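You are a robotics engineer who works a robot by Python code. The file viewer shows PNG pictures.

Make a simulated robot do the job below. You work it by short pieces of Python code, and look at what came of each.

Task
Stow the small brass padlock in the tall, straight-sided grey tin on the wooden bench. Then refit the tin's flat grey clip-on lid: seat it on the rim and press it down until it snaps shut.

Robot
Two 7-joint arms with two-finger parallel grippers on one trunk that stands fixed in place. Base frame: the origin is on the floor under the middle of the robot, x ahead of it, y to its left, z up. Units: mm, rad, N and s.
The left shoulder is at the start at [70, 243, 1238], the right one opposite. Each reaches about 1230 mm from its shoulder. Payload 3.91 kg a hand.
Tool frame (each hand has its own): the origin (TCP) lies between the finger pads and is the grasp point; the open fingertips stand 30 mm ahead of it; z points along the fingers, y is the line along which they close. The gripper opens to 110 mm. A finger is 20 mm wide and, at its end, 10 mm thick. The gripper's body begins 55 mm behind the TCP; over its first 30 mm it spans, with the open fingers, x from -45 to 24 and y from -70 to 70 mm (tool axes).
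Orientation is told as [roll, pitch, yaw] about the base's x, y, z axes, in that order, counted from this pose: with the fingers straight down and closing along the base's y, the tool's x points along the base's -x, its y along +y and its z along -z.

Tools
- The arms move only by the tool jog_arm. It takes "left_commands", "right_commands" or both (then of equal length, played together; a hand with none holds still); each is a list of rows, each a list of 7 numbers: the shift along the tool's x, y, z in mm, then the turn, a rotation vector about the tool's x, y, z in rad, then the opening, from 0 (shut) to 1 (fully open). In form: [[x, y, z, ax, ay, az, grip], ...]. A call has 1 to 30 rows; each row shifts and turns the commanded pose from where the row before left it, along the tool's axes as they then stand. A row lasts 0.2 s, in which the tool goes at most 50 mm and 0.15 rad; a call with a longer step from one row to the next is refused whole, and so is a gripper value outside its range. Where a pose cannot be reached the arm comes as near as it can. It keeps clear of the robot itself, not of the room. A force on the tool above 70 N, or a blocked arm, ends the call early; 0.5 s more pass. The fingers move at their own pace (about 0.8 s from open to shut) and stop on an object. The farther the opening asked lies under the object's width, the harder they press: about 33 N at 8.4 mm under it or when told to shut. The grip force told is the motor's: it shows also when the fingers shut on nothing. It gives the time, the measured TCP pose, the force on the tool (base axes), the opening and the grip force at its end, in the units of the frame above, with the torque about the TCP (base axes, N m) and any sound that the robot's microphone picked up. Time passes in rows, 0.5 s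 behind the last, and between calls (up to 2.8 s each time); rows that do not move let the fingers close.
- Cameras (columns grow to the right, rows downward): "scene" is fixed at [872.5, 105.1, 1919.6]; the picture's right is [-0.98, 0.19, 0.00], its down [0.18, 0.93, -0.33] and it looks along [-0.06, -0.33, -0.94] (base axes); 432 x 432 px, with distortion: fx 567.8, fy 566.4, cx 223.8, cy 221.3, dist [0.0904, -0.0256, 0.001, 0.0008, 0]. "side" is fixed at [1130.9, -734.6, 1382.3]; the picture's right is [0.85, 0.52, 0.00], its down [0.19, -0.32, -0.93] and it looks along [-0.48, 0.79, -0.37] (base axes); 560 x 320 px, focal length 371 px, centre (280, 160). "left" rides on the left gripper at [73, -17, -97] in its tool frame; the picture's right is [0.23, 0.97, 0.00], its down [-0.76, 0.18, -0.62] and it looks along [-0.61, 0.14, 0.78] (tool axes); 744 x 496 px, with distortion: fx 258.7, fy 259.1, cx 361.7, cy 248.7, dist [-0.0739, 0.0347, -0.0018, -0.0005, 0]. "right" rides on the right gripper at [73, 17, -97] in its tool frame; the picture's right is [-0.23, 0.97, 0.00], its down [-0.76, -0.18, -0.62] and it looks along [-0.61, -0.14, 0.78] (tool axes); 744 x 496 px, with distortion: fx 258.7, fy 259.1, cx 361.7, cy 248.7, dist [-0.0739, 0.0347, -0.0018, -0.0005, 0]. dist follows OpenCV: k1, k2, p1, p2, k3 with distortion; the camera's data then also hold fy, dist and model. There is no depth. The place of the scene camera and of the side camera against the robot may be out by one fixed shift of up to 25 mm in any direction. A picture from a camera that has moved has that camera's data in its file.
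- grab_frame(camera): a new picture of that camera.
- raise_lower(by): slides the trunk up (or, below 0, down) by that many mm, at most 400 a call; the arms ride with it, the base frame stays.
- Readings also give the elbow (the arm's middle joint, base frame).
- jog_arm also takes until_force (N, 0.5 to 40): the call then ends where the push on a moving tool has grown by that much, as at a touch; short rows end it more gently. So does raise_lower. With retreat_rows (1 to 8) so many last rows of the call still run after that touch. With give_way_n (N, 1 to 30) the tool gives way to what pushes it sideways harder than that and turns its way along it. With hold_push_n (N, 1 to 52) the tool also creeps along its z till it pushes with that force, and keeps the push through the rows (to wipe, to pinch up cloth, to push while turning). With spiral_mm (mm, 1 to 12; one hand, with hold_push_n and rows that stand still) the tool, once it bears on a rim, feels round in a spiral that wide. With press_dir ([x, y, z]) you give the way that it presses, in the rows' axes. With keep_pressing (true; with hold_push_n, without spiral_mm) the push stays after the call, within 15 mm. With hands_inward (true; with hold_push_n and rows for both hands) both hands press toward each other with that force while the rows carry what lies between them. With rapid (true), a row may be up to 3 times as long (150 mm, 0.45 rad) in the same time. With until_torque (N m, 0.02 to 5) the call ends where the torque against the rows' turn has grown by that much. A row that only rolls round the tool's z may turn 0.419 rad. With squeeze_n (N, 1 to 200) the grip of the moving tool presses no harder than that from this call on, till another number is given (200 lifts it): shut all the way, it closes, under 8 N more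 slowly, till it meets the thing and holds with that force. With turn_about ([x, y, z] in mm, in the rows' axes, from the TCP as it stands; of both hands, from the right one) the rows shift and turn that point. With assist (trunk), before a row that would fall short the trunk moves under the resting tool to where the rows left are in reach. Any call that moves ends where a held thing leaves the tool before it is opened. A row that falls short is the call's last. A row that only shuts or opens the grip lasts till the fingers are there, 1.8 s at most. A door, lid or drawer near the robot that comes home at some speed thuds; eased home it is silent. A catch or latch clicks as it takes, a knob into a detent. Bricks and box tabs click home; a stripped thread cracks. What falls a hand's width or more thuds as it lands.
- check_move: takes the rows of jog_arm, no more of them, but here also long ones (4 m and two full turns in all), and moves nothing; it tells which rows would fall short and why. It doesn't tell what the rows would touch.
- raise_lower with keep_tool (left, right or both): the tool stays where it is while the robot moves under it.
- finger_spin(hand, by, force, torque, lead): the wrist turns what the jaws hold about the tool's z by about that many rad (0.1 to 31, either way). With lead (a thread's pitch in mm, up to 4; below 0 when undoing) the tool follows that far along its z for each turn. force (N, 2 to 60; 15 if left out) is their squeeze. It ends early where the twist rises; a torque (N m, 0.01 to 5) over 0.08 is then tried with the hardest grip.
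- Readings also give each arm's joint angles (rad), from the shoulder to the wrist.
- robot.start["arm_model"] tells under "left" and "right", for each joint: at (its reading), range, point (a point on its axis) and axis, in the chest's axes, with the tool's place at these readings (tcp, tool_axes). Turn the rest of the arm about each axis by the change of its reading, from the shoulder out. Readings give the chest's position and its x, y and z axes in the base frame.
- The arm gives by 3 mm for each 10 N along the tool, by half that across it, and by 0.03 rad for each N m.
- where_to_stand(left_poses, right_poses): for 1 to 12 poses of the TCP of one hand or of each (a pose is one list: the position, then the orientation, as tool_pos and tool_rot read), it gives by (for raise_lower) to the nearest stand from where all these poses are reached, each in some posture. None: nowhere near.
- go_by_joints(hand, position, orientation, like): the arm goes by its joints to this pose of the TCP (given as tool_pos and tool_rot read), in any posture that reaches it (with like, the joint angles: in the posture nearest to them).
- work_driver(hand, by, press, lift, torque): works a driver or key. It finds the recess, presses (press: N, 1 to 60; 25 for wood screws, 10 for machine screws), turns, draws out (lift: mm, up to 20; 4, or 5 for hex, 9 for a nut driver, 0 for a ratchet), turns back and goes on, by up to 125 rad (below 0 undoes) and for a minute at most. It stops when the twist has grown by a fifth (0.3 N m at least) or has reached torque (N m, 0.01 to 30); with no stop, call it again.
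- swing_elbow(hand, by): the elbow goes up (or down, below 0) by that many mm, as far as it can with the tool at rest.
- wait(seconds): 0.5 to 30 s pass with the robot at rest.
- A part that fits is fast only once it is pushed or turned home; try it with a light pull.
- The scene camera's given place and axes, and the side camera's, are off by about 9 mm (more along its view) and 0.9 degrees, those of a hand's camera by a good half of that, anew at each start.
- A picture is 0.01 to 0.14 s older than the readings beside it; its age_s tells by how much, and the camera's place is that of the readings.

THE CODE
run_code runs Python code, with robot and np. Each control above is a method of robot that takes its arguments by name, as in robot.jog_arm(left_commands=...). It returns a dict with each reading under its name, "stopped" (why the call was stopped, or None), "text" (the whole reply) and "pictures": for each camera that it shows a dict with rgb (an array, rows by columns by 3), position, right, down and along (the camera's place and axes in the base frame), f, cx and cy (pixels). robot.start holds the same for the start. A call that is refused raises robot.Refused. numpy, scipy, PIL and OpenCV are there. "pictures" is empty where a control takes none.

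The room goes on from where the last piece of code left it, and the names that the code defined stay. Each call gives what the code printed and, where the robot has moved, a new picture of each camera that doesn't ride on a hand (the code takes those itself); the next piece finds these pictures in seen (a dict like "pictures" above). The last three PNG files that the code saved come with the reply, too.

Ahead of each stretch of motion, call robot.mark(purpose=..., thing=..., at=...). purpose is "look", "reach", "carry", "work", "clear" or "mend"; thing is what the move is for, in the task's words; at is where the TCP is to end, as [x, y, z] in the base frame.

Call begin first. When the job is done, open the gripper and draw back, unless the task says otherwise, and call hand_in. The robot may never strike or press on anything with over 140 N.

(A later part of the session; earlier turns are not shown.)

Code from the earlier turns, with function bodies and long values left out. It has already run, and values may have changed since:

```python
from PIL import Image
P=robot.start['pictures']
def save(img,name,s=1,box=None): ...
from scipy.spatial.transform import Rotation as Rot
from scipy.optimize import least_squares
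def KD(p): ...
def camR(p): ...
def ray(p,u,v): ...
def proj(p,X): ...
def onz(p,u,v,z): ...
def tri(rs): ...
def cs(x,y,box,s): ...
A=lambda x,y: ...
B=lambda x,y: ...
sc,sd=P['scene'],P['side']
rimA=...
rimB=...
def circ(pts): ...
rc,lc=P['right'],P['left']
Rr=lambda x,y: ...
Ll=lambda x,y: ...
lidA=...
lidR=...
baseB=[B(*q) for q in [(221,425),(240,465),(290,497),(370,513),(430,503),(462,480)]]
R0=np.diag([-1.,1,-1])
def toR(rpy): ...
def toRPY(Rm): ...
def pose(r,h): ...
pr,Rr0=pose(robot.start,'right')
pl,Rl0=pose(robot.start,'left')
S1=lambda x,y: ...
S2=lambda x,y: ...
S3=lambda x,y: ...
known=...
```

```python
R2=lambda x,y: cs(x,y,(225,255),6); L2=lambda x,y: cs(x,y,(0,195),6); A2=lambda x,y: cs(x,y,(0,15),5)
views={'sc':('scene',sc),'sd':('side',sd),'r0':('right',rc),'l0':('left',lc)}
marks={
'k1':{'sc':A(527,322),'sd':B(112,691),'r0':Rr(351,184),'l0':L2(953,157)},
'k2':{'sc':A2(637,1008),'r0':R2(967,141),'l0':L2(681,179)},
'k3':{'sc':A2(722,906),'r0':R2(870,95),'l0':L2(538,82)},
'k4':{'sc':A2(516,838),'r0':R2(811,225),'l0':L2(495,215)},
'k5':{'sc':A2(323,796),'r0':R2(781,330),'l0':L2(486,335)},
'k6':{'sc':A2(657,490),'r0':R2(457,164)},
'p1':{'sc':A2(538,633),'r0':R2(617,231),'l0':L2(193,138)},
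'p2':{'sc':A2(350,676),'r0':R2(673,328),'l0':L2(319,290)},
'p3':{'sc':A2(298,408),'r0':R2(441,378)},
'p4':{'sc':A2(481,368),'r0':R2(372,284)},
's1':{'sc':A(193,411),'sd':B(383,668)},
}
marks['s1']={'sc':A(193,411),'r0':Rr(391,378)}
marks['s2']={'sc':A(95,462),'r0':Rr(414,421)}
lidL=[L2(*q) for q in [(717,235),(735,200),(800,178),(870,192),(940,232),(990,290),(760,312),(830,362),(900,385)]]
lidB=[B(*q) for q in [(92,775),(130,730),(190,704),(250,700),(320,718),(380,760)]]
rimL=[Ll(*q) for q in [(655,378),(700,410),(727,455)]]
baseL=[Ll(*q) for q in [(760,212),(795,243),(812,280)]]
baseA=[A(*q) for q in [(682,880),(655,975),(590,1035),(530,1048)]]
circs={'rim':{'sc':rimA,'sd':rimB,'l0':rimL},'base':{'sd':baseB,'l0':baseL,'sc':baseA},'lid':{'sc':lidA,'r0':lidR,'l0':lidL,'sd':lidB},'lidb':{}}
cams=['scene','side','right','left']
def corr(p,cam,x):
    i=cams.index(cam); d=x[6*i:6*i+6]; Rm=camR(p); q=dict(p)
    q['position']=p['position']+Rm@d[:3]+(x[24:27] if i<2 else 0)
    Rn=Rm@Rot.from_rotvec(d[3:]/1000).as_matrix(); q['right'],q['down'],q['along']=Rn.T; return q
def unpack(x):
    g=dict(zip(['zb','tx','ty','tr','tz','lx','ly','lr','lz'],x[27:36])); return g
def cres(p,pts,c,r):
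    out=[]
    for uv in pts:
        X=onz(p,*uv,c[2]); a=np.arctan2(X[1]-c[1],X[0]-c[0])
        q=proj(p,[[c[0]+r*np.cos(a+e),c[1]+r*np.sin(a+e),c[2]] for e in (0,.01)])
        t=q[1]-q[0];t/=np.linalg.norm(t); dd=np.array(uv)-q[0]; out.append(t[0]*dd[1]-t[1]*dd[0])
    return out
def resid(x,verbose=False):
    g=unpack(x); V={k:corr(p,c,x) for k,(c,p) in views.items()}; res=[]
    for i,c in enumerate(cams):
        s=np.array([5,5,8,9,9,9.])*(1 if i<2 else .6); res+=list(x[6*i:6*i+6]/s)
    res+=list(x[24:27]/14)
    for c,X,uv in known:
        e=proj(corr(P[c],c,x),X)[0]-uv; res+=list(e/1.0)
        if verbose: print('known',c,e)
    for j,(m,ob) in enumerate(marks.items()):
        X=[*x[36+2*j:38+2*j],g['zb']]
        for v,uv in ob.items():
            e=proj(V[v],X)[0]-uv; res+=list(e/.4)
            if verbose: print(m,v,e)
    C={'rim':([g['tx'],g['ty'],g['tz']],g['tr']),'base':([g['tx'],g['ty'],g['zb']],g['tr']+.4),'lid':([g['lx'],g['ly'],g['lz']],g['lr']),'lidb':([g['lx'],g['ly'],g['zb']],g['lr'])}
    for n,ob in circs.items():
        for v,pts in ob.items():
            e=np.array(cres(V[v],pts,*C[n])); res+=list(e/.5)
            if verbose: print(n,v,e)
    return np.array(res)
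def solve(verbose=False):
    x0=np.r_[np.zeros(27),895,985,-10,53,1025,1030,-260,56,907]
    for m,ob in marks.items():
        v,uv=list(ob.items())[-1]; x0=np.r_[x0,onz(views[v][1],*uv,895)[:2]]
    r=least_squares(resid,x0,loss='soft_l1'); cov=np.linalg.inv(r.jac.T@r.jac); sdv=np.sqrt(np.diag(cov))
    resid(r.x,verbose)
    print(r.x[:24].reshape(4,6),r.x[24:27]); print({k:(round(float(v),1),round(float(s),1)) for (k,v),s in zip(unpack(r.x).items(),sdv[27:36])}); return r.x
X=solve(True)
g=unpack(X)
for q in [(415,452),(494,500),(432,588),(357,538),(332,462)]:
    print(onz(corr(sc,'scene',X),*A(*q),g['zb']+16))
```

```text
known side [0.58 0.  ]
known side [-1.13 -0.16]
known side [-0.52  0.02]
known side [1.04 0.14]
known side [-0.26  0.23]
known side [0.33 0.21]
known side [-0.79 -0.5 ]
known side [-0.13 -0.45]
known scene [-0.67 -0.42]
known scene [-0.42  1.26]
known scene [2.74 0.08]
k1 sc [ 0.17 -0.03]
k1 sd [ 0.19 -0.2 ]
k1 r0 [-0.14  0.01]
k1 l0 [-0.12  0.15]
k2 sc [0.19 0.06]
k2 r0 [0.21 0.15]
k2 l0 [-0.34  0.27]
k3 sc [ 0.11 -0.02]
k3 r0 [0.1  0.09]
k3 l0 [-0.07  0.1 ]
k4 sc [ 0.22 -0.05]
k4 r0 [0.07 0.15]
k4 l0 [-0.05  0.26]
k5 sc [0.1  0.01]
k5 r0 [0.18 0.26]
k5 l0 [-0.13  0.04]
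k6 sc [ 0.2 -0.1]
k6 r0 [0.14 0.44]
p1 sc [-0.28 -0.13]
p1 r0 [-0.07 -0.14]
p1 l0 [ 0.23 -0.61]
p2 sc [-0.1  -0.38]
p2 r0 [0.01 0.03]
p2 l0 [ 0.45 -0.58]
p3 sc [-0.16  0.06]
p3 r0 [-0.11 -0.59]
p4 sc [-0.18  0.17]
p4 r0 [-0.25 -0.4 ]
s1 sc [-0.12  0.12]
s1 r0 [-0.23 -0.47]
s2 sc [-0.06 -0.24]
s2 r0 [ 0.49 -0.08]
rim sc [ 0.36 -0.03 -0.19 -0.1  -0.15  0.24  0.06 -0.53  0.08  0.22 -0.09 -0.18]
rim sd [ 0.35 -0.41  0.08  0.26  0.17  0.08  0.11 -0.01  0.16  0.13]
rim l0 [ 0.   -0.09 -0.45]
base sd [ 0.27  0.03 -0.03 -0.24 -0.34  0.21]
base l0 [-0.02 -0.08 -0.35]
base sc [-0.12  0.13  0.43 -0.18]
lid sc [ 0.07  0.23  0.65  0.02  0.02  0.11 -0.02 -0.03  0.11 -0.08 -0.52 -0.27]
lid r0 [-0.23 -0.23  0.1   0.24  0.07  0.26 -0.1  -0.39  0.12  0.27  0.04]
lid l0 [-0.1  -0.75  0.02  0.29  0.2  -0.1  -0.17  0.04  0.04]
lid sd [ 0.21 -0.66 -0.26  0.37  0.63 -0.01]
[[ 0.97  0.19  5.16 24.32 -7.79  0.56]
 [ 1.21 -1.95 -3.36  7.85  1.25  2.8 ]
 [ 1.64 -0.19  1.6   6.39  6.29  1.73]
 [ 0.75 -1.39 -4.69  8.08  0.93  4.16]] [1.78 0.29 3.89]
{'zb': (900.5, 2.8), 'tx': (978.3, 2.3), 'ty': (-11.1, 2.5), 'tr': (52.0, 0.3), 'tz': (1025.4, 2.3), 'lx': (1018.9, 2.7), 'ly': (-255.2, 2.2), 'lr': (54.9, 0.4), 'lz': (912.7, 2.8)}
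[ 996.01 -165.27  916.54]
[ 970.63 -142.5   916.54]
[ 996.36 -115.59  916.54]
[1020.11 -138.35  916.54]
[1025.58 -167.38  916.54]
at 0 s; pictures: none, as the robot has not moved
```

```python
from scipy.spatial.transform import Slerp
from scipy.interpolate import CubicSpline
last=robot.start
GR={'left':1.0,'right':1.0}
def rows_from(p0,Ra,poses,grips):
    rows=[];p=p0;Rm=Ra
    for (q,Rq),gv in zip(poses,grips):
        rows.append([*map(float,Rm.T@(q-p)),*map(float,Rot.from_matrix(Rm.T@Rq).as_rotvec()),float(gv)]);p=q;Rm=Rq
    return rows
def bez(pts,n=200):
    t=np.linspace(0,1,n)[:,None]; Q=[np.array(p,float)[None].repeat(n,0) for p in pts]
    while len(Q)>1: Q=[(1-t)*a+t*b for a,b in zip(Q[:-1],Q[1:])]
    return Q[0]
def plan(h,p1,R1,g1=None,via=(),step=40,rstep=.12,start=None,rspan=(0,1)):
    p0,Ra=start if start else pose(last,h); g0=GR[h]; g1=g0 if g1 is None else g1
    C=bez([p0,*via,p1]); s=np.r_[0,np.cumsum(np.linalg.norm(np.diff(C,axis=0),axis=1))]; Ltot=max(s[-1],1e-6)
    ang=Rot.from_matrix(Ra.T@R1).magnitude()/(rspan[1]-rspan[0])
    for n in range(1,31):
        w=np.array([min(1,(i+.7)/2.2,(n-i-.5)/2.8) for i in range(n)]); w/=w.sum()
        if w.max()*Ltot<=step and w.max()*ang<=rstep: break
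    u=np.clip(np.cumsum(w),0,1); sl=Slerp([0,1],Rot.from_matrix([Ra,R1]))
    poses=[(np.array([np.interp(a*Ltot,s,C[:,k]) for k in range(3)]),sl(np.clip((a-rspan[0])/(rspan[1]-rspan[0]),0,1)).as_matrix()) for a in u]
    return rows_from(p0,Ra,poses,[g0+(g1-g0)*a for a in u])
def show(r,h='right'):
    print('t',r['t'],'stopped',r['stopped'],'pos',r[h+'_tool_pos'],'rot',list(r[h+'_tool_rot']),'F',r[h+'_contact_force'],'T',r[h+'_torque'],'w',r[h+'_grip_width'],'gf',r[h+'_finger_force'])
    print('  joints',r[h+'_joint angles'],'elbow',r[h+'_elbow'],'chest',r['chest position'])
    for l in r['text'].split('\n'):
        if not l.startswith(('t:','left_','right_','trunk','chest')): print('  >>',l)
def jog(h,rows,**k):
    global last
    last=robot.jog_arm(**{h+'_commands':rows},**k); GR[h]=rows[-1][6]; show(last,h); return last
def ori(yaw,tilt=0): return toR([0,0,np.radians(yaw)])@Rot.from_rotvec([0,np.radians(tilt),0]).as_matrix()
Rg=ori(-43,20); print(Rg)
lockc=np.array([996.,-140.4,905])
pg=lockc-Rg[:,2]*30; pre=pg-Rg[:,2]*35+[0,0,55]
print(pg,pre)
rows=plan('right',pre,Rg,.58,via=[[1000,-230,1200]]); print(len(rows))
print(robot.check_move(right_commands=rows)['text'])
seq=[(pre,Rg),(pg,Rg),(np.array([1005,-150,1100.]),Rg),(np.array([978,-11,1090.]),ori(-43)),(np.array([978,-11,975.]),ori(-43))]
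print(robot.check_move(right_commands=rows_from(*pose(last,'right'),seq,[.5]*5))['text'])
scC,sdC=corr(sc,'scene',X),corr(sd,'side',X)
for z in (980,1000,1020): print(z,[onz(scC,*q,z) for q in [(0,261),(30,277),(45,312),(32,350)]],[onz(sdC,*q,z) for q in [(462,280),(480,262),(510,259)]])
```

```text
[[-0.69  0.68 -0.25]
 [ 0.64  0.73  0.23]
 [ 0.34  0.   -0.94]]
[1003.5  -147.4   933.19] [1012.26 -155.56 1021.08]
17
right hand would fall short: row 11, 12, 13, 14, 15, 16 (row 11: joint 1, 2 at its end (1 is at the shoulder); short by 31.0 mm and 0.035 rad; another posture of the arm reaches the last pose; with assist the robot looks for a place from which the rows are in reach)
right hand would fall short: row 1, 2, 3, 4, 5 (row 1: joint 1, 2 at its end (1 is at the shoulder); short by 174.0 mm and 0.262 rad; another posture of the arm reaches the last pose; with assist the robot looks for a place from which the rows are in reach)
980 [array([1201.47, -251.13,  980.  ]), array([1153.83, -212.85,  980.  ]), array([1133.5 , -147.87,  980.  ]), array([1158.02,  -90.  ,  980.  ])] [array([1134.17, -155.88,  980.  ]), array([1155.37,  -87.5 ,  980.  ]), array([1200.55,  -50.28,  980.  ])]
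1000 [array([1194.48, -243.56, 1000.  ]), array([1147.85, -206.1 , 1000.  ]), array([1127.95, -142.5 , 1000.  ]), array([1151.95,  -85.87, 1000.  ])] [array([1134.2 , -184.22, 1000.  ]), array([1154.37, -119.18, 1000.  ]), array([1197.35,  -83.78, 1000.  ])]
1020 [array([1187.48, -235.99, 1020.  ]), array([1141.86, -199.34, 1020.  ]), array([1122.4 , -137.13, 1020.  ]), array([1145.87,  -81.73, 1020.  ])] [array([1134.24, -212.56, 1020.  ]), array([1153.37, -150.86, 1020.  ]), array([1194.14, -117.28, 1020.  ])]
at 0 s; pictures: scene, side
```

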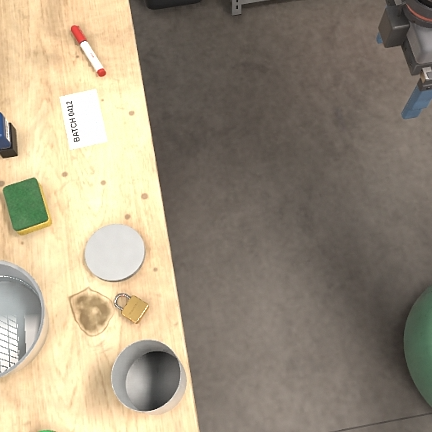

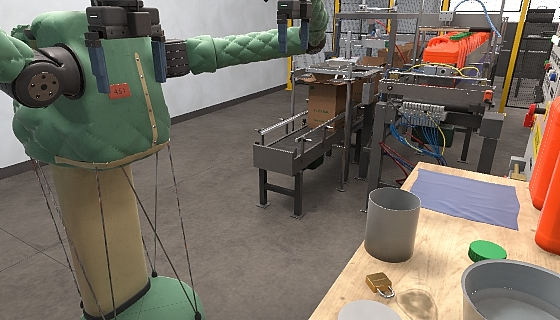

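```python
AM=robot.start['arm_model']
def fk(h,q,r=None,dz=0):
    r=r or last; m=AM[h]; Rm=np.eye(3);t=np.zeros(3);pts=[]
    for i in range(7):
        a=np.array(m['axis'][i]);a=a/np.linalg.norm(a);p=np.array(m['point'][i]);pts.append(Rm@p+t)
        Ri=Rot.from_rotvec(a*(q[i]-m['at'][i])).as_matrix(); t=Rm@(p-Ri@p)+t; Rm=Rm@Ri
    Cx=np.array(r['chest axes']).T; c=np.array(r['chest position'])+[0,0,dz]
    return Cx@(Rm@m['tcp']+t)+c, Cx@Rm@np.array(m['tool_axes']).T, np.array(pts)@Cx.T+c
for h in ('left','right'): print(fk(h,robot.start[h+'_joint angles']))
def ik(h,p,Rm,q0,w=1.0,dz=0):
    rg=np.array(AM[h]['range']); q0=np.clip(q0,rg[:,0]+.02,rg[:,1]-.02)
    def f(q):
        a,b,_=fk(h,q,dz=dz); return np.r_[a-p,300*Rot.from_matrix(b.T@Rm).as_rotvec(),w*(q-q0)]
    r=least_squares(f,q0,bounds=(rg[:,0],rg[:,1]),max_nfev=60); return r.x,np.linalg.norm(r.fun[:6])
rng=np.random.default_rng(0); rg=np.array(AM['right']['range']); q0=np.array(robot.start['right_joint angles'])
sol=[]
for i in range(60):
    q,e=ik('right',pg,Rg,rng.uniform(rg[:,0],rg[:,1]))
    if e<1: sol.append((np.linalg.norm(q-q0),q,fk('right',q)[2][3],np.minimum(q-rg[:,0],rg[:,1]-q).min()))
for s in sorted(sol,key=lambda s:s[0]): print(round(s[0],2),s[1],s[2],round(s[3],2))
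print(robot.check_move(left_commands=rows_from(*pose(last,'left'),seq,[.5]*5))['text'])
```

```text
(array([ 594.75,  215.8 , 1327.56]), array([[-1.  ,  0.  ,  0.01],
       [ 0.  ,  1.  ,  0.  ],
       [-0.01,  0.  , -1.  ]]), array([[  70.44,  156.29, 1238.19],
       [  70.46,  242.89, 1238.22],
       [ 172.96,  368.  , 1251.5 ],
       [ 435.46,  638.58, 1301.63],
       [ 507.84,  513.3 , 1378.76],
       [ 593.66,  215.67, 1517.58],
       [ 593.99,  215.71, 1462.57]]))
(array([ 557.89, -298.88, 1303.51]), array([[-1.  ,  0.  ,  0.01],
       [ 0.  ,  1.  ,  0.  ],
       [-0.01,  0.  , -1.  ]]), array([[  70.38, -155.51, 1238.2 ],
       [  70.36, -242.11, 1238.27],
       [ 100.84, -367.82, 1336.2 ],
       [ 206.11, -647.97, 1570.99],
       [ 335.22, -547.43, 1561.22],
       [ 556.53, -299.03, 1493.53],
       [ 556.96, -298.96, 1438.52]]))
3.44 [ 1.14  0.18 -0.64  0.78 -2.16  1.93 -2.  ] [ 570.86 -315.96 1043.74] 0.08
3.46 [ 1.12  0.14 -0.53  0.78 -2.27  1.96 -2.03] [ 568.78 -300.78 1033.48] 0.04
3.46 [ 1.12  0.14 -0.53  0.78 -2.28  1.96 -2.03] [ 568.71 -300.17 1033.14] 0.04
3.5 [ 1.29  0.29 -1.15  0.78 -1.67  1.74 -1.93] [ 581.74 -365.89 1108.01] 0.27
3.7 [ 1.44  0.32 -1.56  0.78 -1.31  1.59 -1.95] [ 590.37 -378.84 1169.87] 0.42
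3.75 [ 1.46  0.32 -1.63  0.78 -1.25  1.56 -1.95] [ 591.72 -378.56 1180.43] 0.45
3.76 [ 1.47  0.32 -1.65  0.78 -1.24  1.56 -1.96] [ 592.02 -378.44 1182.85] 0.45
3.8 [ 1.49  0.32 -1.71  0.78 -1.18  1.53 -1.96] [ 593.27 -377.35 1192.91] 0.47
3.85 [ 1.52  0.32 -1.78  0.78 -1.12  1.51 -1.97] [ 594.48 -375.67 1202.96] 0.5
4.39 [ 1.71  0.21 -2.39  0.78 -0.54  1.34 -2.13] [ 602.97 -329.95 1287.1 ] 0.18
4.44 [ 1.75 -0.26  2.57  0.78  0.87  1.42 -2.65] [ 594.39 -120.32 1304.04] 0.0
4.57 [ 1.75  0.16 -2.57  0.78 -0.36  1.31 -2.2 ] [ 604.22 -306.88 1305.86] 0.0
4.66 [ 1.27 -0.39  1.09  0.78  2.18  1.94 -2.67] [ 565.85  -68.76 1103.23] 0.01
4.76 [ 1.19 -0.34  0.83  0.78  2.43  2.01 -2.6 ] [ 562.63  -90.3  1069.69] 0.0
5.59 [ 1.58 -0.4   1.95  0.78 -1.71 -1.64  0.4 ] [ 581.74  -62.74 1228.57] 0.0
5.81 [ 1.75 -0.26  2.57  0.78 -2.27 -1.42  0.49] [ 594.42 -120.38 1303.95] 0.0
5.81 [ 1.75 -0.26  2.57  0.78 -2.27 -1.42  0.49] [ 594.43 -120.42 1303.89] 0.0
5.9 [ 1.1   0.09 -0.38  0.78  0.71 -2.01  1.06] [ 566.19 -277.62 1022.17] 0.0
5.9 [ 1.1   0.09 -0.38  0.78  0.71 -2.01  1.06] [ 566.18 -277.63 1022.16] 0.0
5.9 [ 1.1   0.09 -0.38  0.78  0.71 -2.01  1.06] [ 566.19 -277.62 1022.17] 0.0
5.9 [ 1.1   0.09 -0.38  0.78  0.71 -2.01  1.06] [ 566.19 -277.61 1022.17] 0.0
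6.01 [ 1.14  0.18 -0.64  0.78  0.98 -1.93  1.14] [ 570.83 -315.1  1043.33] 0.08
6.04 [ 1.16  0.19 -0.69  0.78  1.04 -1.91  1.15] [ 571.96 -322.34 1049.17] 0.1
6.06 [ 1.17  0.21 -0.75  0.78  1.09 -1.89  1.16] [ 573.14 -329.35 1055.5 ] 0.12
6.14 [ 1.22  0.25 -0.93  0.78  1.27 -1.82  1.19] [ 576.91 -348.45 1077.33] 0.18
6.33 [ 1.35  0.31 -1.31  0.78  1.61 -1.68  1.21] [ 585.21 -373.66 1131.42] 0.33
6.41 [ 1.4   0.32 -1.46  0.78  1.74 -1.62  1.2 ] [ 588.29 -377.71 1153.73] 0.38
6.48 [ 1.44  0.32 -1.57  0.78  1.84 -1.58  1.19] [ 590.61 -378.75 1171.5 ] 0.43
6.53 [ 1.48  0.32 -1.67  0.78  1.92 -1.55  1.18] [ 592.43 -378.02 1185.81] 0.46
6.56 [ 1.5   0.32 -1.72  0.78  1.97 -1.53  1.18] [ 593.4  -377.09 1193.56] 0.48
6.72 [ 1.58  0.3  -1.95  0.78  2.18 -1.45  1.13] [ 597.5  -367.87 1229.08] 0.55
6.8 [ 1.62  0.28 -2.06  0.78  2.28 -1.42  1.11] [ 599.18 -360.77 1244.92] 0.5
left hand would fall short: row 1, 2, 3 (row 1: the arm is stretched; short by 44.0 mm and 0.052 rad; another posture of the arm reaches the last pose; with assist the robot looks for a place from which the rows are in reach)
at 0 s; pictures: scene, side
```

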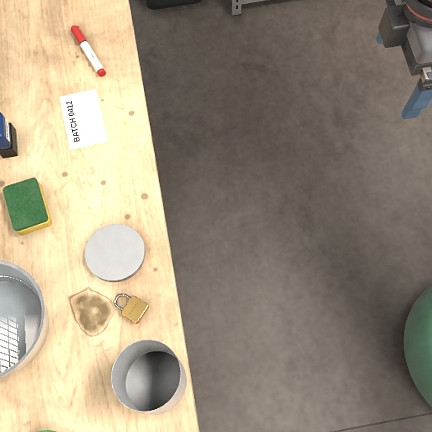

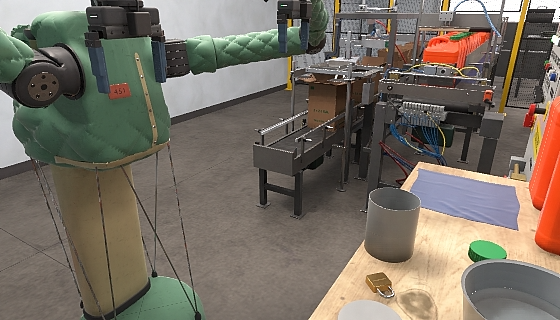

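```python
print('shelf foot',onz(rc,125,130,0),onz(scC,237,12,0),'bin',onz(rc,158,190,0))
hov=np.array([985.,-185,1105])
for lk in ([1.55,.35,-1.8,.9,-1.1,1.5,-1.96],[1.8,.35,-1.9,.9,-1.1,1.5,-1.96],[1.5,.35,-1.3,.9,-1.5,1.7,-1.96]):
    q1,e=ik('right',hov,Rg,np.array(lk)); print(q1,e)
    for u in np.linspace(0,1,9):
        a,b,pts=fk('right',q0+(q1-q0)*u); print('  ',a,b[:,2],pts[3])
q=np.array([1.55,.35,-1.8,.9,-1.1,1.5,-1.96])
for p_,R_ in seq+[(np.array([995,-255,932.]),ori(0)),(np.array([955,-11,1050.]),ori(0)),(np.array([1000,-240,932.]),ori(-40))]:
    q,e=ik('right',p_,R_,q); print(p_,q,round(e,2),fk('right',q)[2][3])
```

```text
shelf foot [  532.24 -1553.02     0.  ] [  520.59 -1526.34     0.  ] bin [  860.02 -1626.73     0.  ]
[ 1.7   0.42 -1.77  0.93 -1.06  1.64 -1.9 ] 0.0005750590364653221
   [ 557.89 -298.88 1303.51] [ 0.01  0.   -1.  ] [ 206.11 -647.97 1570.99]
   [ 583.66 -462.87 1320.47] [ 0.1   0.19 -0.98] [ 118.37 -722.96 1483.86]
   [ 595.64 -590.26 1268.61] [ 0.16  0.39 -0.91] [  82.54 -769.06 1364.78]
   [ 630.46 -644.23 1169.45] [ 0.16  0.57 -0.81] [ 107.48 -782.88 1242.88]
   [ 699.41 -613.81 1067.63] [ 0.08  0.7  -0.71] [ 186.77 -763.77 1148.02]
   [ 786.49 -516.63 1001.47] [-0.06  0.75 -0.66] [ 300.52 -713.86 1103.01]
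   [ 868.16 -389.46  986.01] [-0.21  0.69 -0.7 ] [ 420.94 -637.62 1117.97]
   [ 933.55 -271.06 1020.03] [-0.29  0.51 -0.81] [ 519.69 -541.14 1188.58]
   [ 985. -185. 1105.] [-0.25  0.23 -0.94] [ 574.74 -431.27 1298.19]
[ 1.75  0.41 -1.87  0.93 -0.97  1.6  -1.92] 0.0005070086248184639
   [ 557.89 -298.88 1303.51] [ 0.01  0.   -1.  ] [ 206.11 -647.97 1570.99]
   [ 582.7 -463.8 1317.5] [ 0.09  0.2  -0.98] [ 117.14 -723.48 1483.09]
   [ 594.74 -589.2  1261.64] [ 0.15  0.41 -0.9 ] [  81.64 -769.58 1362.69]
   [ 630.97 -638.05 1159.46] [ 0.15  0.6  -0.79] [ 108.54 -782.82 1240.23]
   [ 701.19 -601.11 1057.2 ] [ 0.06  0.73 -0.68] [ 190.6  -762.67 1146.7 ]
   [ 787.61 -499.15  992.67] [-0.08  0.77 -0.63] [ 306.57 -711.52 1105.29]
   [ 867.11 -372.11  979.12] [-0.23  0.7  -0.68] [ 427.29 -634.17 1125.57]
   [ 931.51 -260.06 1015.06] [-0.31  0.52 -0.8 ] [ 523.69 -537.   1201.98]
   [ 985. -185. 1105.] [-0.25  0.23 -0.94] [ 573.82 -427.   1316.45]
[ 1.5   0.42 -1.3   0.93 -1.43  1.83 -1.83] 0.0008057343432860915
   [ 557.89 -298.88 1303.51] [ 0.01  0.   -1.  ] [ 206.11 -647.97 1570.99]
   [ 587.56 -459.42 1332.72] [ 0.12  0.15 -0.98] [ 123.96 -722.26 1484.09]
   [ 599.42 -594.42 1296.58] [ 0.19  0.3  -0.94] [  88.13 -768.29 1367.32]
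   [ 628.5  -667.84 1209.27] [ 0.2   0.45 -0.87] [ 107.09 -782.88 1245.29]
   [ 691.29 -662.66 1108.92] [ 0.15  0.57 -0.81] [ 177.04 -765.11 1143.83]
   [ 779.02 -584.86 1034.91] [ 0.03  0.64 -0.76] [ 282.76 -716.39 1084.09]
   [ 868.53 -458.89 1009.53] [-0.12  0.62 -0.78] [ 401.28 -640.28 1077.75]
   [ 939.75 -316.69 1035.14] [-0.23  0.48 -0.85] [ 507.24 -542.13 1124.61]
   [ 985. -185. 1105.] [-0.25  0.23 -0.94] [ 578.71 -428.45 1213.1 ]
[1012.26 -155.56 1021.08] [ 1.61  0.32 -1.78  0.77 -1.08  1.59 -1.97] 0.0 [ 594.84 -378.29 1250.4 ]
[1003.5  -147.4   933.19] [ 1.53  0.31 -1.8   0.78 -1.1   1.5  -1.98] 0.0 [ 594.9  -374.89 1206.43]
[1005. -150. 1100.] [ 1.69  0.34 -1.77  0.82 -1.05  1.65 -1.92] 0.0 [ 590.24 -385.88 1291.45]
[ 978.  -11. 1090.] [ 1.76  0.23 -1.86  1.05 -1.28  1.45 -1.62] 0.0 [ 597.11 -332.1  1328.79]
[978. -11. 975.] [ 1.65  0.22 -1.91  1.04 -1.34  1.34 -1.61] 0.0 [ 604.66 -327.48 1270.01]
[ 995. -255.  932.] [ 1.61  0.5  -1.9   1.07 -1.39  1.31 -2.6 ] 0.0 [ 560.93 -472.52 1243.99]
[ 955.  -11. 1050.] [ 1.73  0.27 -1.86  1.15 -1.33  1.41 -2.31] 0.0 [ 596.09 -352.94 1309.64]
[1000. -240.  932.] [ 1.62  0.47 -1.94  1.05 -1.35  1.3  -1.9 ] 0.0 [ 567.68 -457.3  1250.29]
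at 0 s; pictures: none, as the robot has not moved
```

```python
q1,e=ik('right',hov,Rg,np.array([1.55,.35,-1.7,.9,-1.1,1.5,-1.96]))
robot.mark(purpose='reach',thing='small brass padlock',at=[float(v) for v in pg])
try:
    last=robot.go_by_joints(hand='right',position=[float(v) for v in hov],orientation=[float(v) for v in toRPY(Rg)],like=[float(v) for v in q1]); show(last)
    r1=robot.grab_frame(camera='right')['pictures']['right']; save(r1['rgb'],'a.png',2)
except robot.Refused as ex: print('refused',ex)
```

```text
t 8.9 stopped None pos [985.7, -186.7, 1106.3] rot [-0.002, 0.35, -0.748] F [-0.8, 0.8, -0.5] T [0.01, 0.03, -0.05] w 109.8 gf 0.1
  joints [1.686, 0.459, -1.691, 0.988, -1.117, 1.663, -1.857] elbow [567.4, -446.8, 1292.6] chest [14.4, 0.9, 1238.5]
at 9 s; pictures: scene, side, a.png
```

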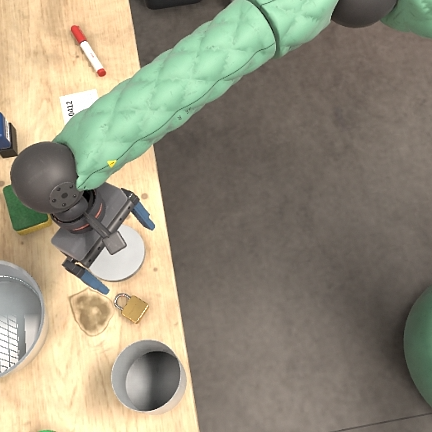

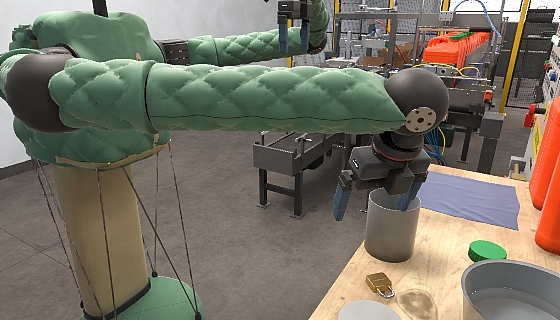

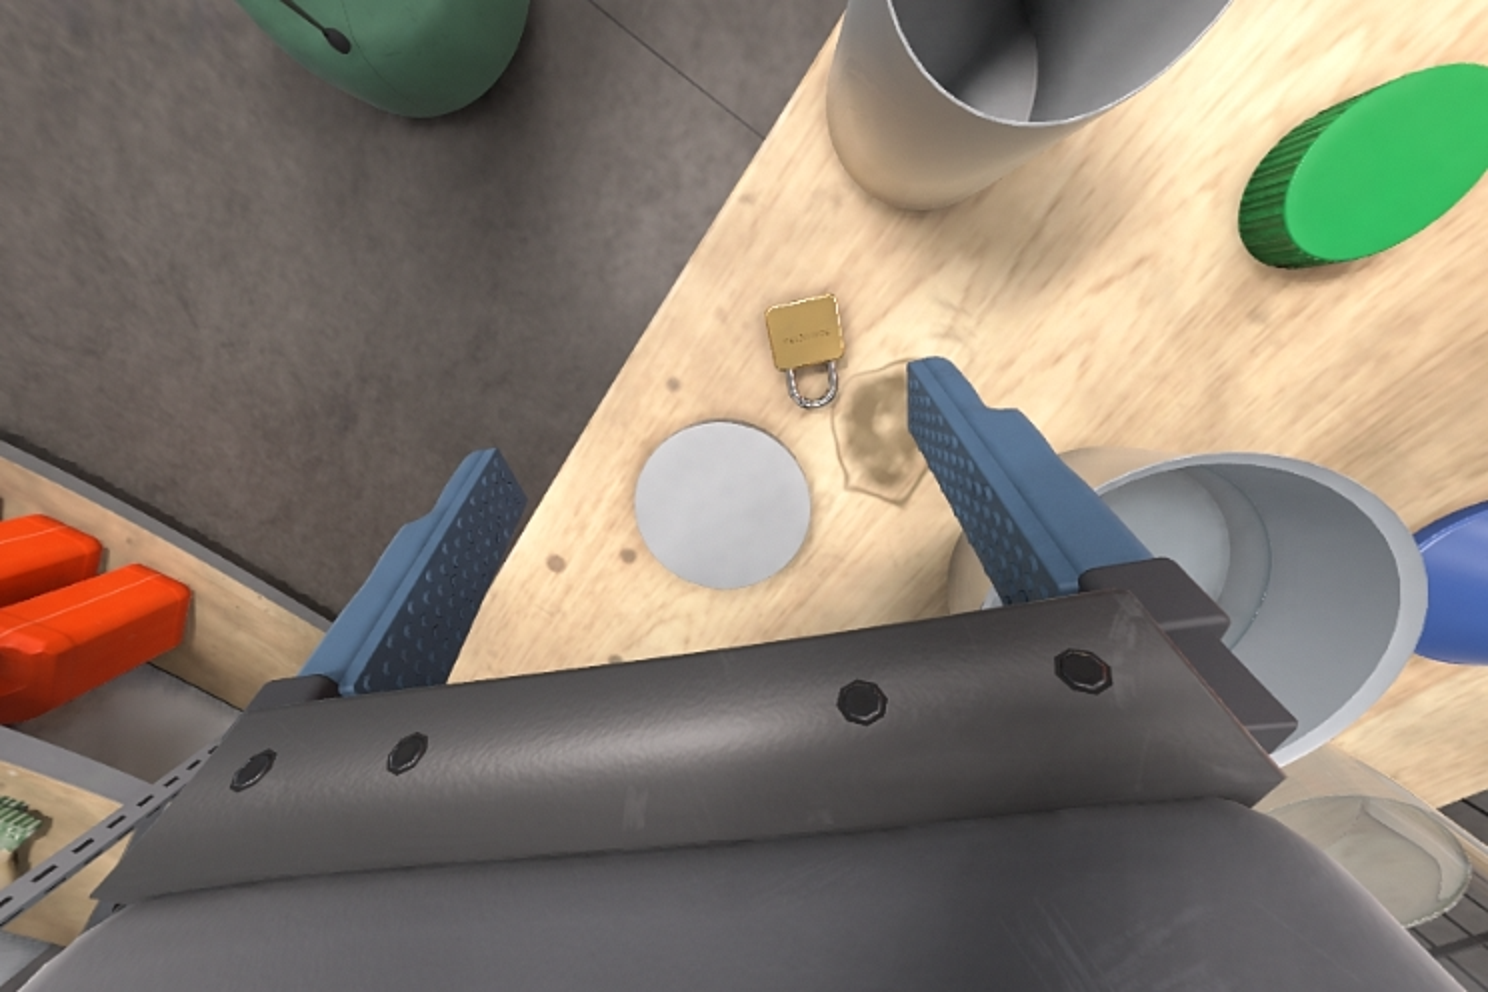

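```python
seen1=dict(seen); st1=last
save(r1['rgb'],'a.png',5,(230,130,490,310))
save(seen['scene']['rgb'],'b.png',8,(50,180,170,310))
save(seen['side']['rgb'],'c.png',8,(320,130,440,230))
```

```text
at 9 s; pictures: a.png, b.png, c.png
```

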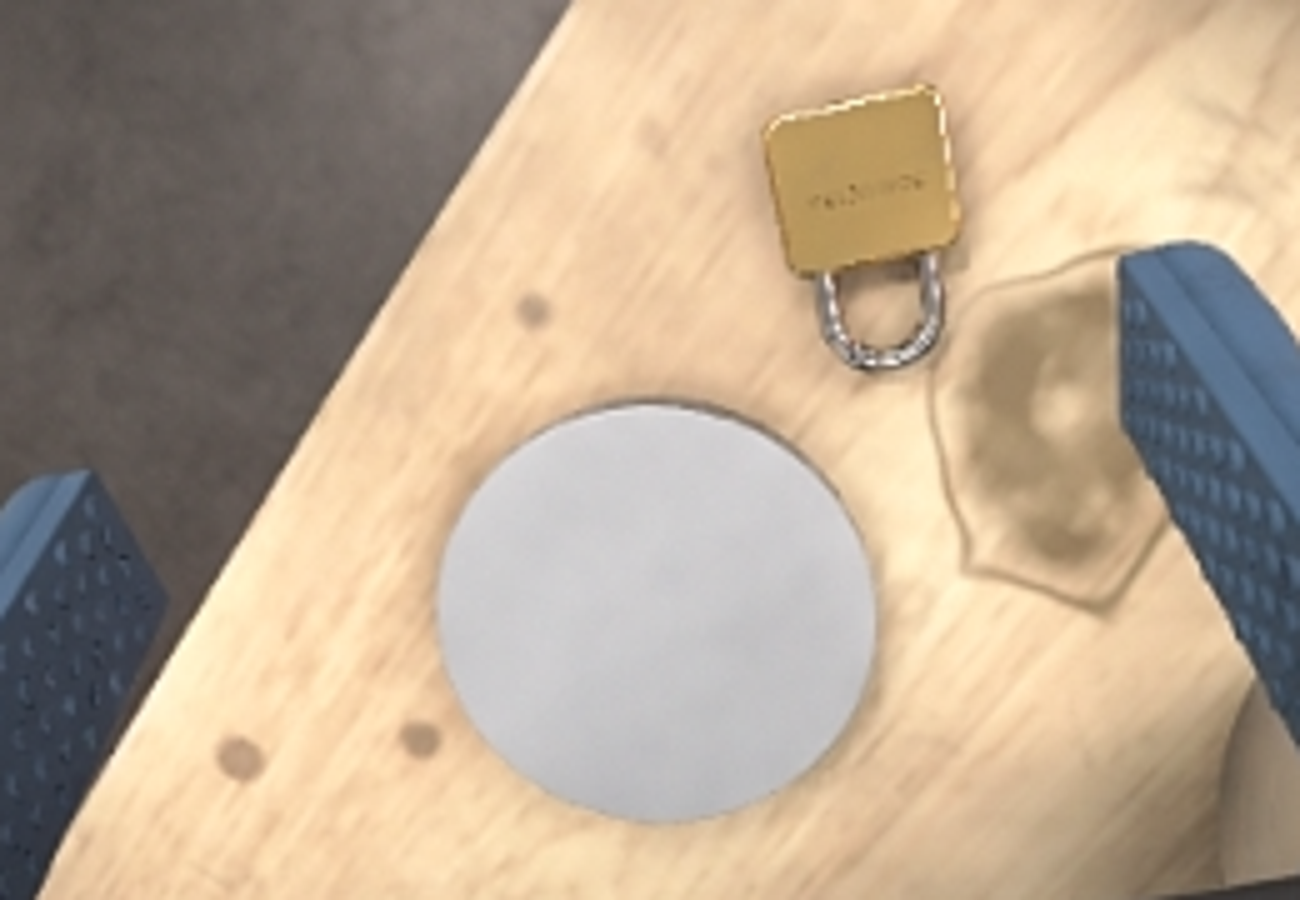

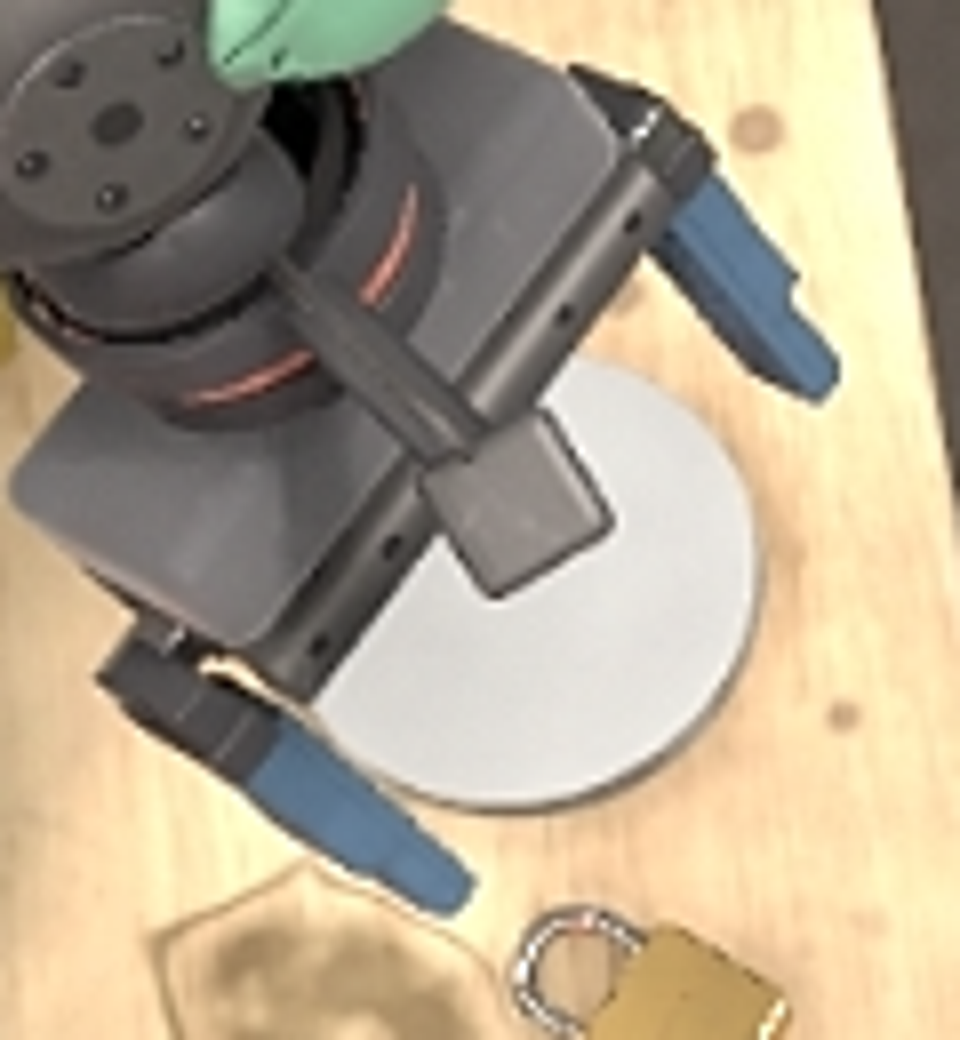

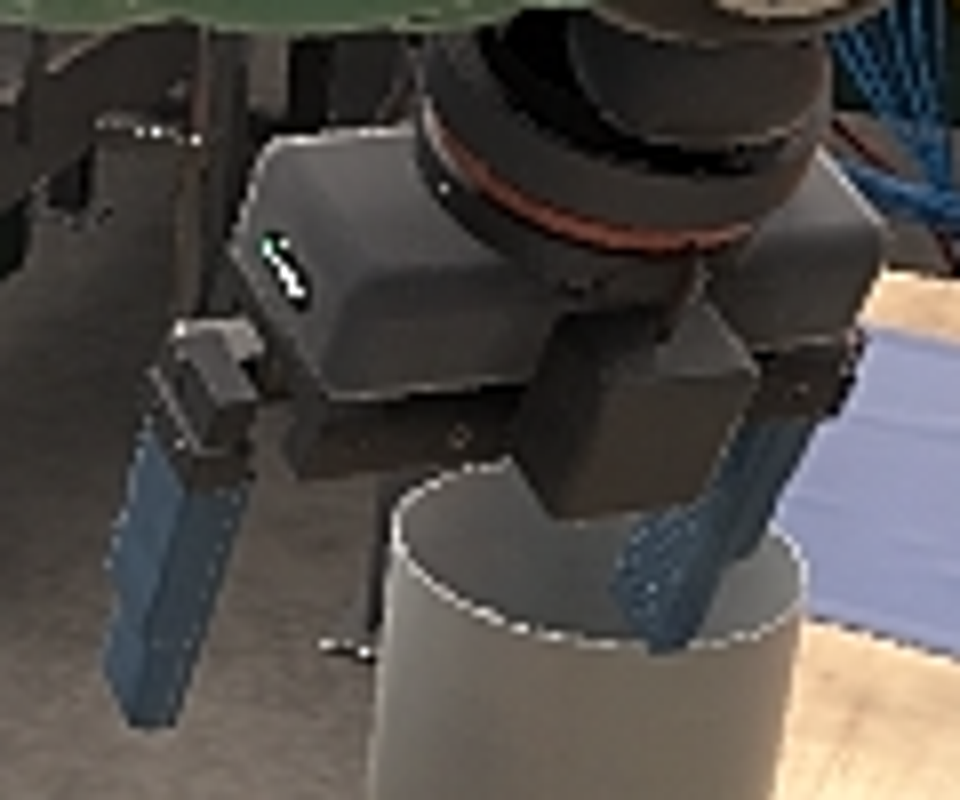

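```python
from scipy.ndimage import map_coordinates, gaussian_filter
from PIL import ImageDraw
H1=lambda x,y: cs(x,y,(230,130),5); H2=lambda x,y: cs(x,y,(0,0),2); S4=lambda x,y: cs(x,y,(50,180),8); S5=lambda x,y: cs(x,y,(320,130),8)
p1,R1=pose(st1,'right')
views['r1']=('right',r1)
for m,uv in dict(k1=(533,311),k2=(421,739),k3=(239,758),s1=(965,570),s2=(1107,610)).items(): marks[m]['r1']=H1(*uv)
circs['lid']['r1']=[H1(*q) for q in [(438,600),(465,510),(540,432),(650,404),(760,435),(840,510),(876,615),(850,715),(780,790),(670,824),(560,797),(470,712)]]
circs['rim']['r1']=[H2(*q) for q in [(890,5),(915,55),(960,103),(1030,125),(1100,112),(1170,68),(1222,12)]]
circs['base']['r1']=[H2(*q) for q in [(828,115),(840,160),(875,197),(920,210),(955,203)]]
known+=[('right',pr+Rr0@[10,-54.9,30],H1(90,470)),('right',pr+Rr0@[-10,-54.9,30],H1(168,598)),('right',pr+Rr0@[10,54.9,30],H1(1118,256)),('right',pr+Rr0@[-10,54.9,30],H1(1121,424)),
('scene',p1+R1@[10,-55,30],S4(820,406)),('scene',p1+R1@[10,55,30],S4(477,882)),('side',p1+R1@[-10,-55,30],S5(176,727)),('side',p1+R1@[-10,55,30],S5(648,655)),('side',p1+R1@[10,55,30],S5(610,590))]
X=solve(True); g=unpack(X)
r1c=corr(r1,'right',X); scC,sdC=corr(sc,'scene',X),corr(sd,'side',X)
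print('lock top',tri([ray(scC,*A(425,520)),ray(sdC,*B(296,597)),ray(r1c,*H1(864,184))]))
for q in [(760,122),(938,82),(964,240),(792,280),(886,370)]: print(onz(r1c,*H1(*q),g['zb']+15))
def cpts(c,r,a0=0,a1=360,n=120): 
    a=np.radians(np.linspace(a0,a1,n)); return np.c_[c[0]+r*np.cos(a),c[1]+r*np.sin(a),np.full(n,c[2])]
def overlay(p,name,curves,s=2,box=None,uvs=()):
    box=box or (0,0,p['rgb'].shape[1],p['rgb'].shape[0]); im=Image.fromarray(p['rgb']).crop(box); im=im.resize((int(im.width*s),int(im.height*s)),Image.BICUBIC); d=ImageDraw.Draw(im)
    cols=['red','lime','cyan','magenta','yellow']
    for i,uv in enumerate([proj(p,c) for c in curves]+[np.array(u) for u in uvs]):
        for u,v in (uv-box[:2]+.5)*s-.5: d.ellipse([u-1,v-1,u+1,v+1],fill=cols[i%5])
    im.save(name)
overlay(r1c,'a.png',[cpts([g['tx'],g['ty'],g['tz']],g['tr']),cpts([g['tx'],g['ty'],g['zb']],g['tr']),cpts([g['lx'],g['ly'],g['lz']],g['lr'])],3,(230,0,640,310))
```

```text
known side [-0.26  0.17]
known side [-2.    0.05]
known side [-1.01  0.13]
known side [0.56 0.28]
known side [-0.01  0.23]
known side [0.6  0.23]
known side [-0.39 -0.53]
known side [ 0.28 -0.45]
known scene [-0.25 -0.81]
known scene [-0.06  0.9 ]
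known scene [ 3.08 -0.18]
known right [ 0.84 -1.43]
known right [1.2 0.7]
known right [-0.77 -0.41]
known right [-1.04  0.16]
known scene [-0.84 -0.04]
known scene [ 0.02 -1.37]
known side [ 0.83 -0.38]
known side [ 0.7  -0.35]
known side [-0.12 -0.77]
k1 sc [ 0.07 -0.14]
k1 sd [ 0.29 -0.71]
k1 r0 [0.05 0.09]
k1 l0 [-0.23  0.15]
k1 r1 [-0.08 -0.  ]
k2 sc [0.18 0.23]
k2 r0 [0.4  0.11]
k2 l0 [-0.25  0.34]
k2 r1 [-0.16  0.15]
k3 sc [0.21 0.16]
k3 r0 [ 0.26 -0.06]
k3 l0 [-0.03  0.05]
k3 r1 [-0.06  0.36]
k4 sc [ 0.21 -0.02]
k4 r0 [0.06 0.09]
k4 l0 [-0.08  0.35]
k5 sc [0.13 0.02]
k5 r0 [0.13 0.17]
k5 l0 [-0.14  0.17]
k6 sc [ 0.12 -0.02]
k6 r0 [0.04 0.24]
p1 sc [-0.34 -0.09]
p1 r0 [-0.14 -0.26]
p1 l0 [ 0.24 -0.5 ]
p2 sc [-0.13 -0.35]
p2 r0 [-0.04 -0.08]
p2 l0 [ 0.49 -0.43]
p3 sc [-0.19  0.11]
p3 r0 [-0.18 -0.82]
p4 sc [-0.23  0.23]
p4 r0 [-0.36 -0.64]
s1 sc [-0.04 -0.11]
s1 r0 [-0.21 -0.36]
s1 r1 [ 0.14 -0.07]
s2 sc [0.27 0.  ]
s2 r0 [ 0.82 -0.09]
s2 r1 [0.04 0.36]
rim sc [ 0.29 -0.05 -0.17 -0.05 -0.11  0.2  -0.05 -0.73 -0.18 -0.03 -0.28 -0.3 ]
rim sd [ 0.35 -0.31  0.2   0.41  0.3   0.04 -0.13 -0.24 -0.03  0.01]
rim l0 [ 0.05 -0.08 -0.54]
rim r1 [ 1.18 -0.4   0.17  0.16  0.37  0.48 -0.31]
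base sd [ 0.15  0.01 -0.02 -0.21 -0.28  0.31]
base l0 [-0.02 -0.11 -0.44]
base sc [0.19 0.6  0.9  0.2 ]
base r1 [-0.41 -0.13 -0.51 -0.3  -0.4 ]
lid sc [ 0.11  0.17  0.52 -0.09 -0.05  0.1  -0.02 -0.03  0.13 -0.01 -0.4  -0.17]
lid r0 [-0.38 -0.35  0.02  0.17  0.    0.21 -0.13 -0.36  0.15  0.28 -0.01]
lid l0 [-0.21 -0.91 -0.12  0.16  0.09 -0.16 -0.22  0.02  0.05]
lid sd [ 0.25 -0.84 -0.51  0.14  0.48 -0.03]
lid r1 [ 0.1   0.05  0.8   0.64 -0.18 -0.58  0.01 -0.13  0.33  0.65  0.   -0.5 ]
[[ 0.45 -1.84  6.17 17.06 -4.18 -6.35]
 [ 2.5  -2.53  0.75  5.99 -1.27 -0.16]
 [ 3.6  -2.83  6.7   3.52 12.41 -4.25]
 [ 2.27 -2.02 -3.34  9.56  5.22  1.09]] [ 3.77 -0.24  6.62]
{'zb': (899.9, 1.1), 'tx': (977.3, 0.5), 'ty': (-6.0, 0.6), 'tr': (52.2, 0.2), 'tz': (1024.8, 0.9), 'lx': (1018.5, 0.4), 'ly': (-249.3, 0.5), 'lr': (54.8, 0.2), 'lz': (911.5, 1.2)}
lock top (array([ 995.69, -135.49,  912.03]), [np.float64(0.5745257565874908), np.float64(0.38137578906132263), np.float64(0.5389997293784539)])
[ 969.26 -138.93  914.93]
[ 995.55 -110.12  914.93]
[1020.9  -132.64  914.93]
[ 995.22 -161.96  914.93]
[1024.79 -165.52  914.93]
at 9 s; pictures: a.png
```

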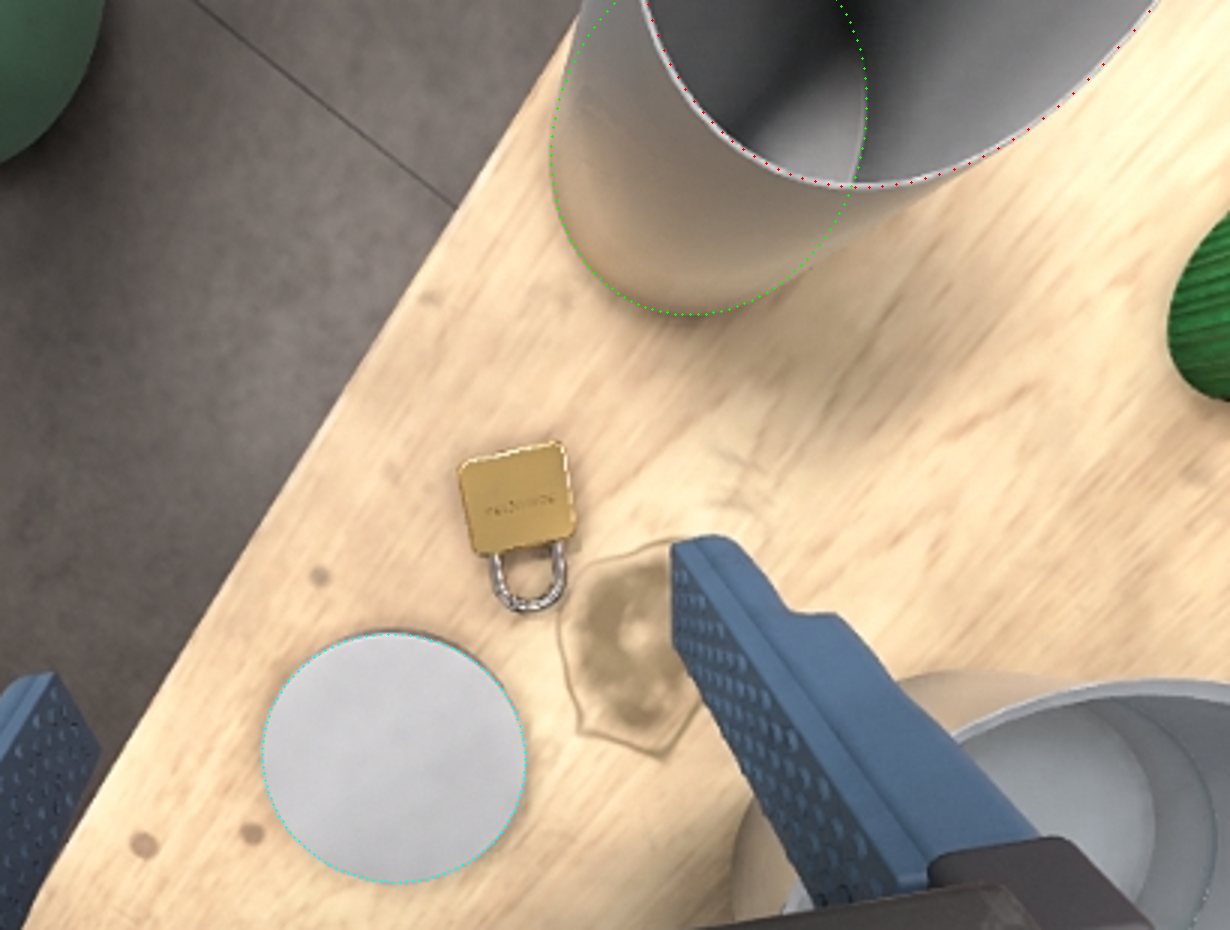

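```python
Rg=ori(-42,20); lockc=np.array([995.3,-135.8,907.5]); pg=lockc-Rg[:,2]*30
rows=plan('right',pg,Rg,.6,via=[pg+[0,-8,90]],step=30); print(len(rows)); print(robot.check_move(right_commands=rows)['text'])
robot.mark(purpose='reach',thing='small brass padlock',at=[float(v) for v in pg])
jog('right',rows); print(pg); st2=last
r2=robot.grab_frame(camera='right')['pictures']['right']
overlay(corr(r2,'right',X),'a.png',[cpts([g['tx'],g['ty'],g['zb']],g['tr']),cpts([g['lx'],g['ly'],g['lz']],g['lr']),cpts([g['lx'],g['ly'],g['zb']],g['lr'])],3,(180,50,580,350))
```

```text
9
every row is in reach
t 11.2 stopped None pos [1003.6, -142.2, 946.3] rot [0.02, 0.354, -0.732] F [-6.8, -2.8, 23.0] T [0.55, -0.36, 0.14] w 66.1 gf 0.2
  joints [1.524, 0.351, -1.721, 0.853, -1.159, 1.515, -1.944] elbow [587.5, -393.4, 1206.3] chest [8.8, 2.0, 1235.8]
  >> right joints allow a turn about the tool's z of: [5.061, -1.047]
[1002.93 -142.67  935.69]
at 11 s; pictures: scene, side, a.png
```

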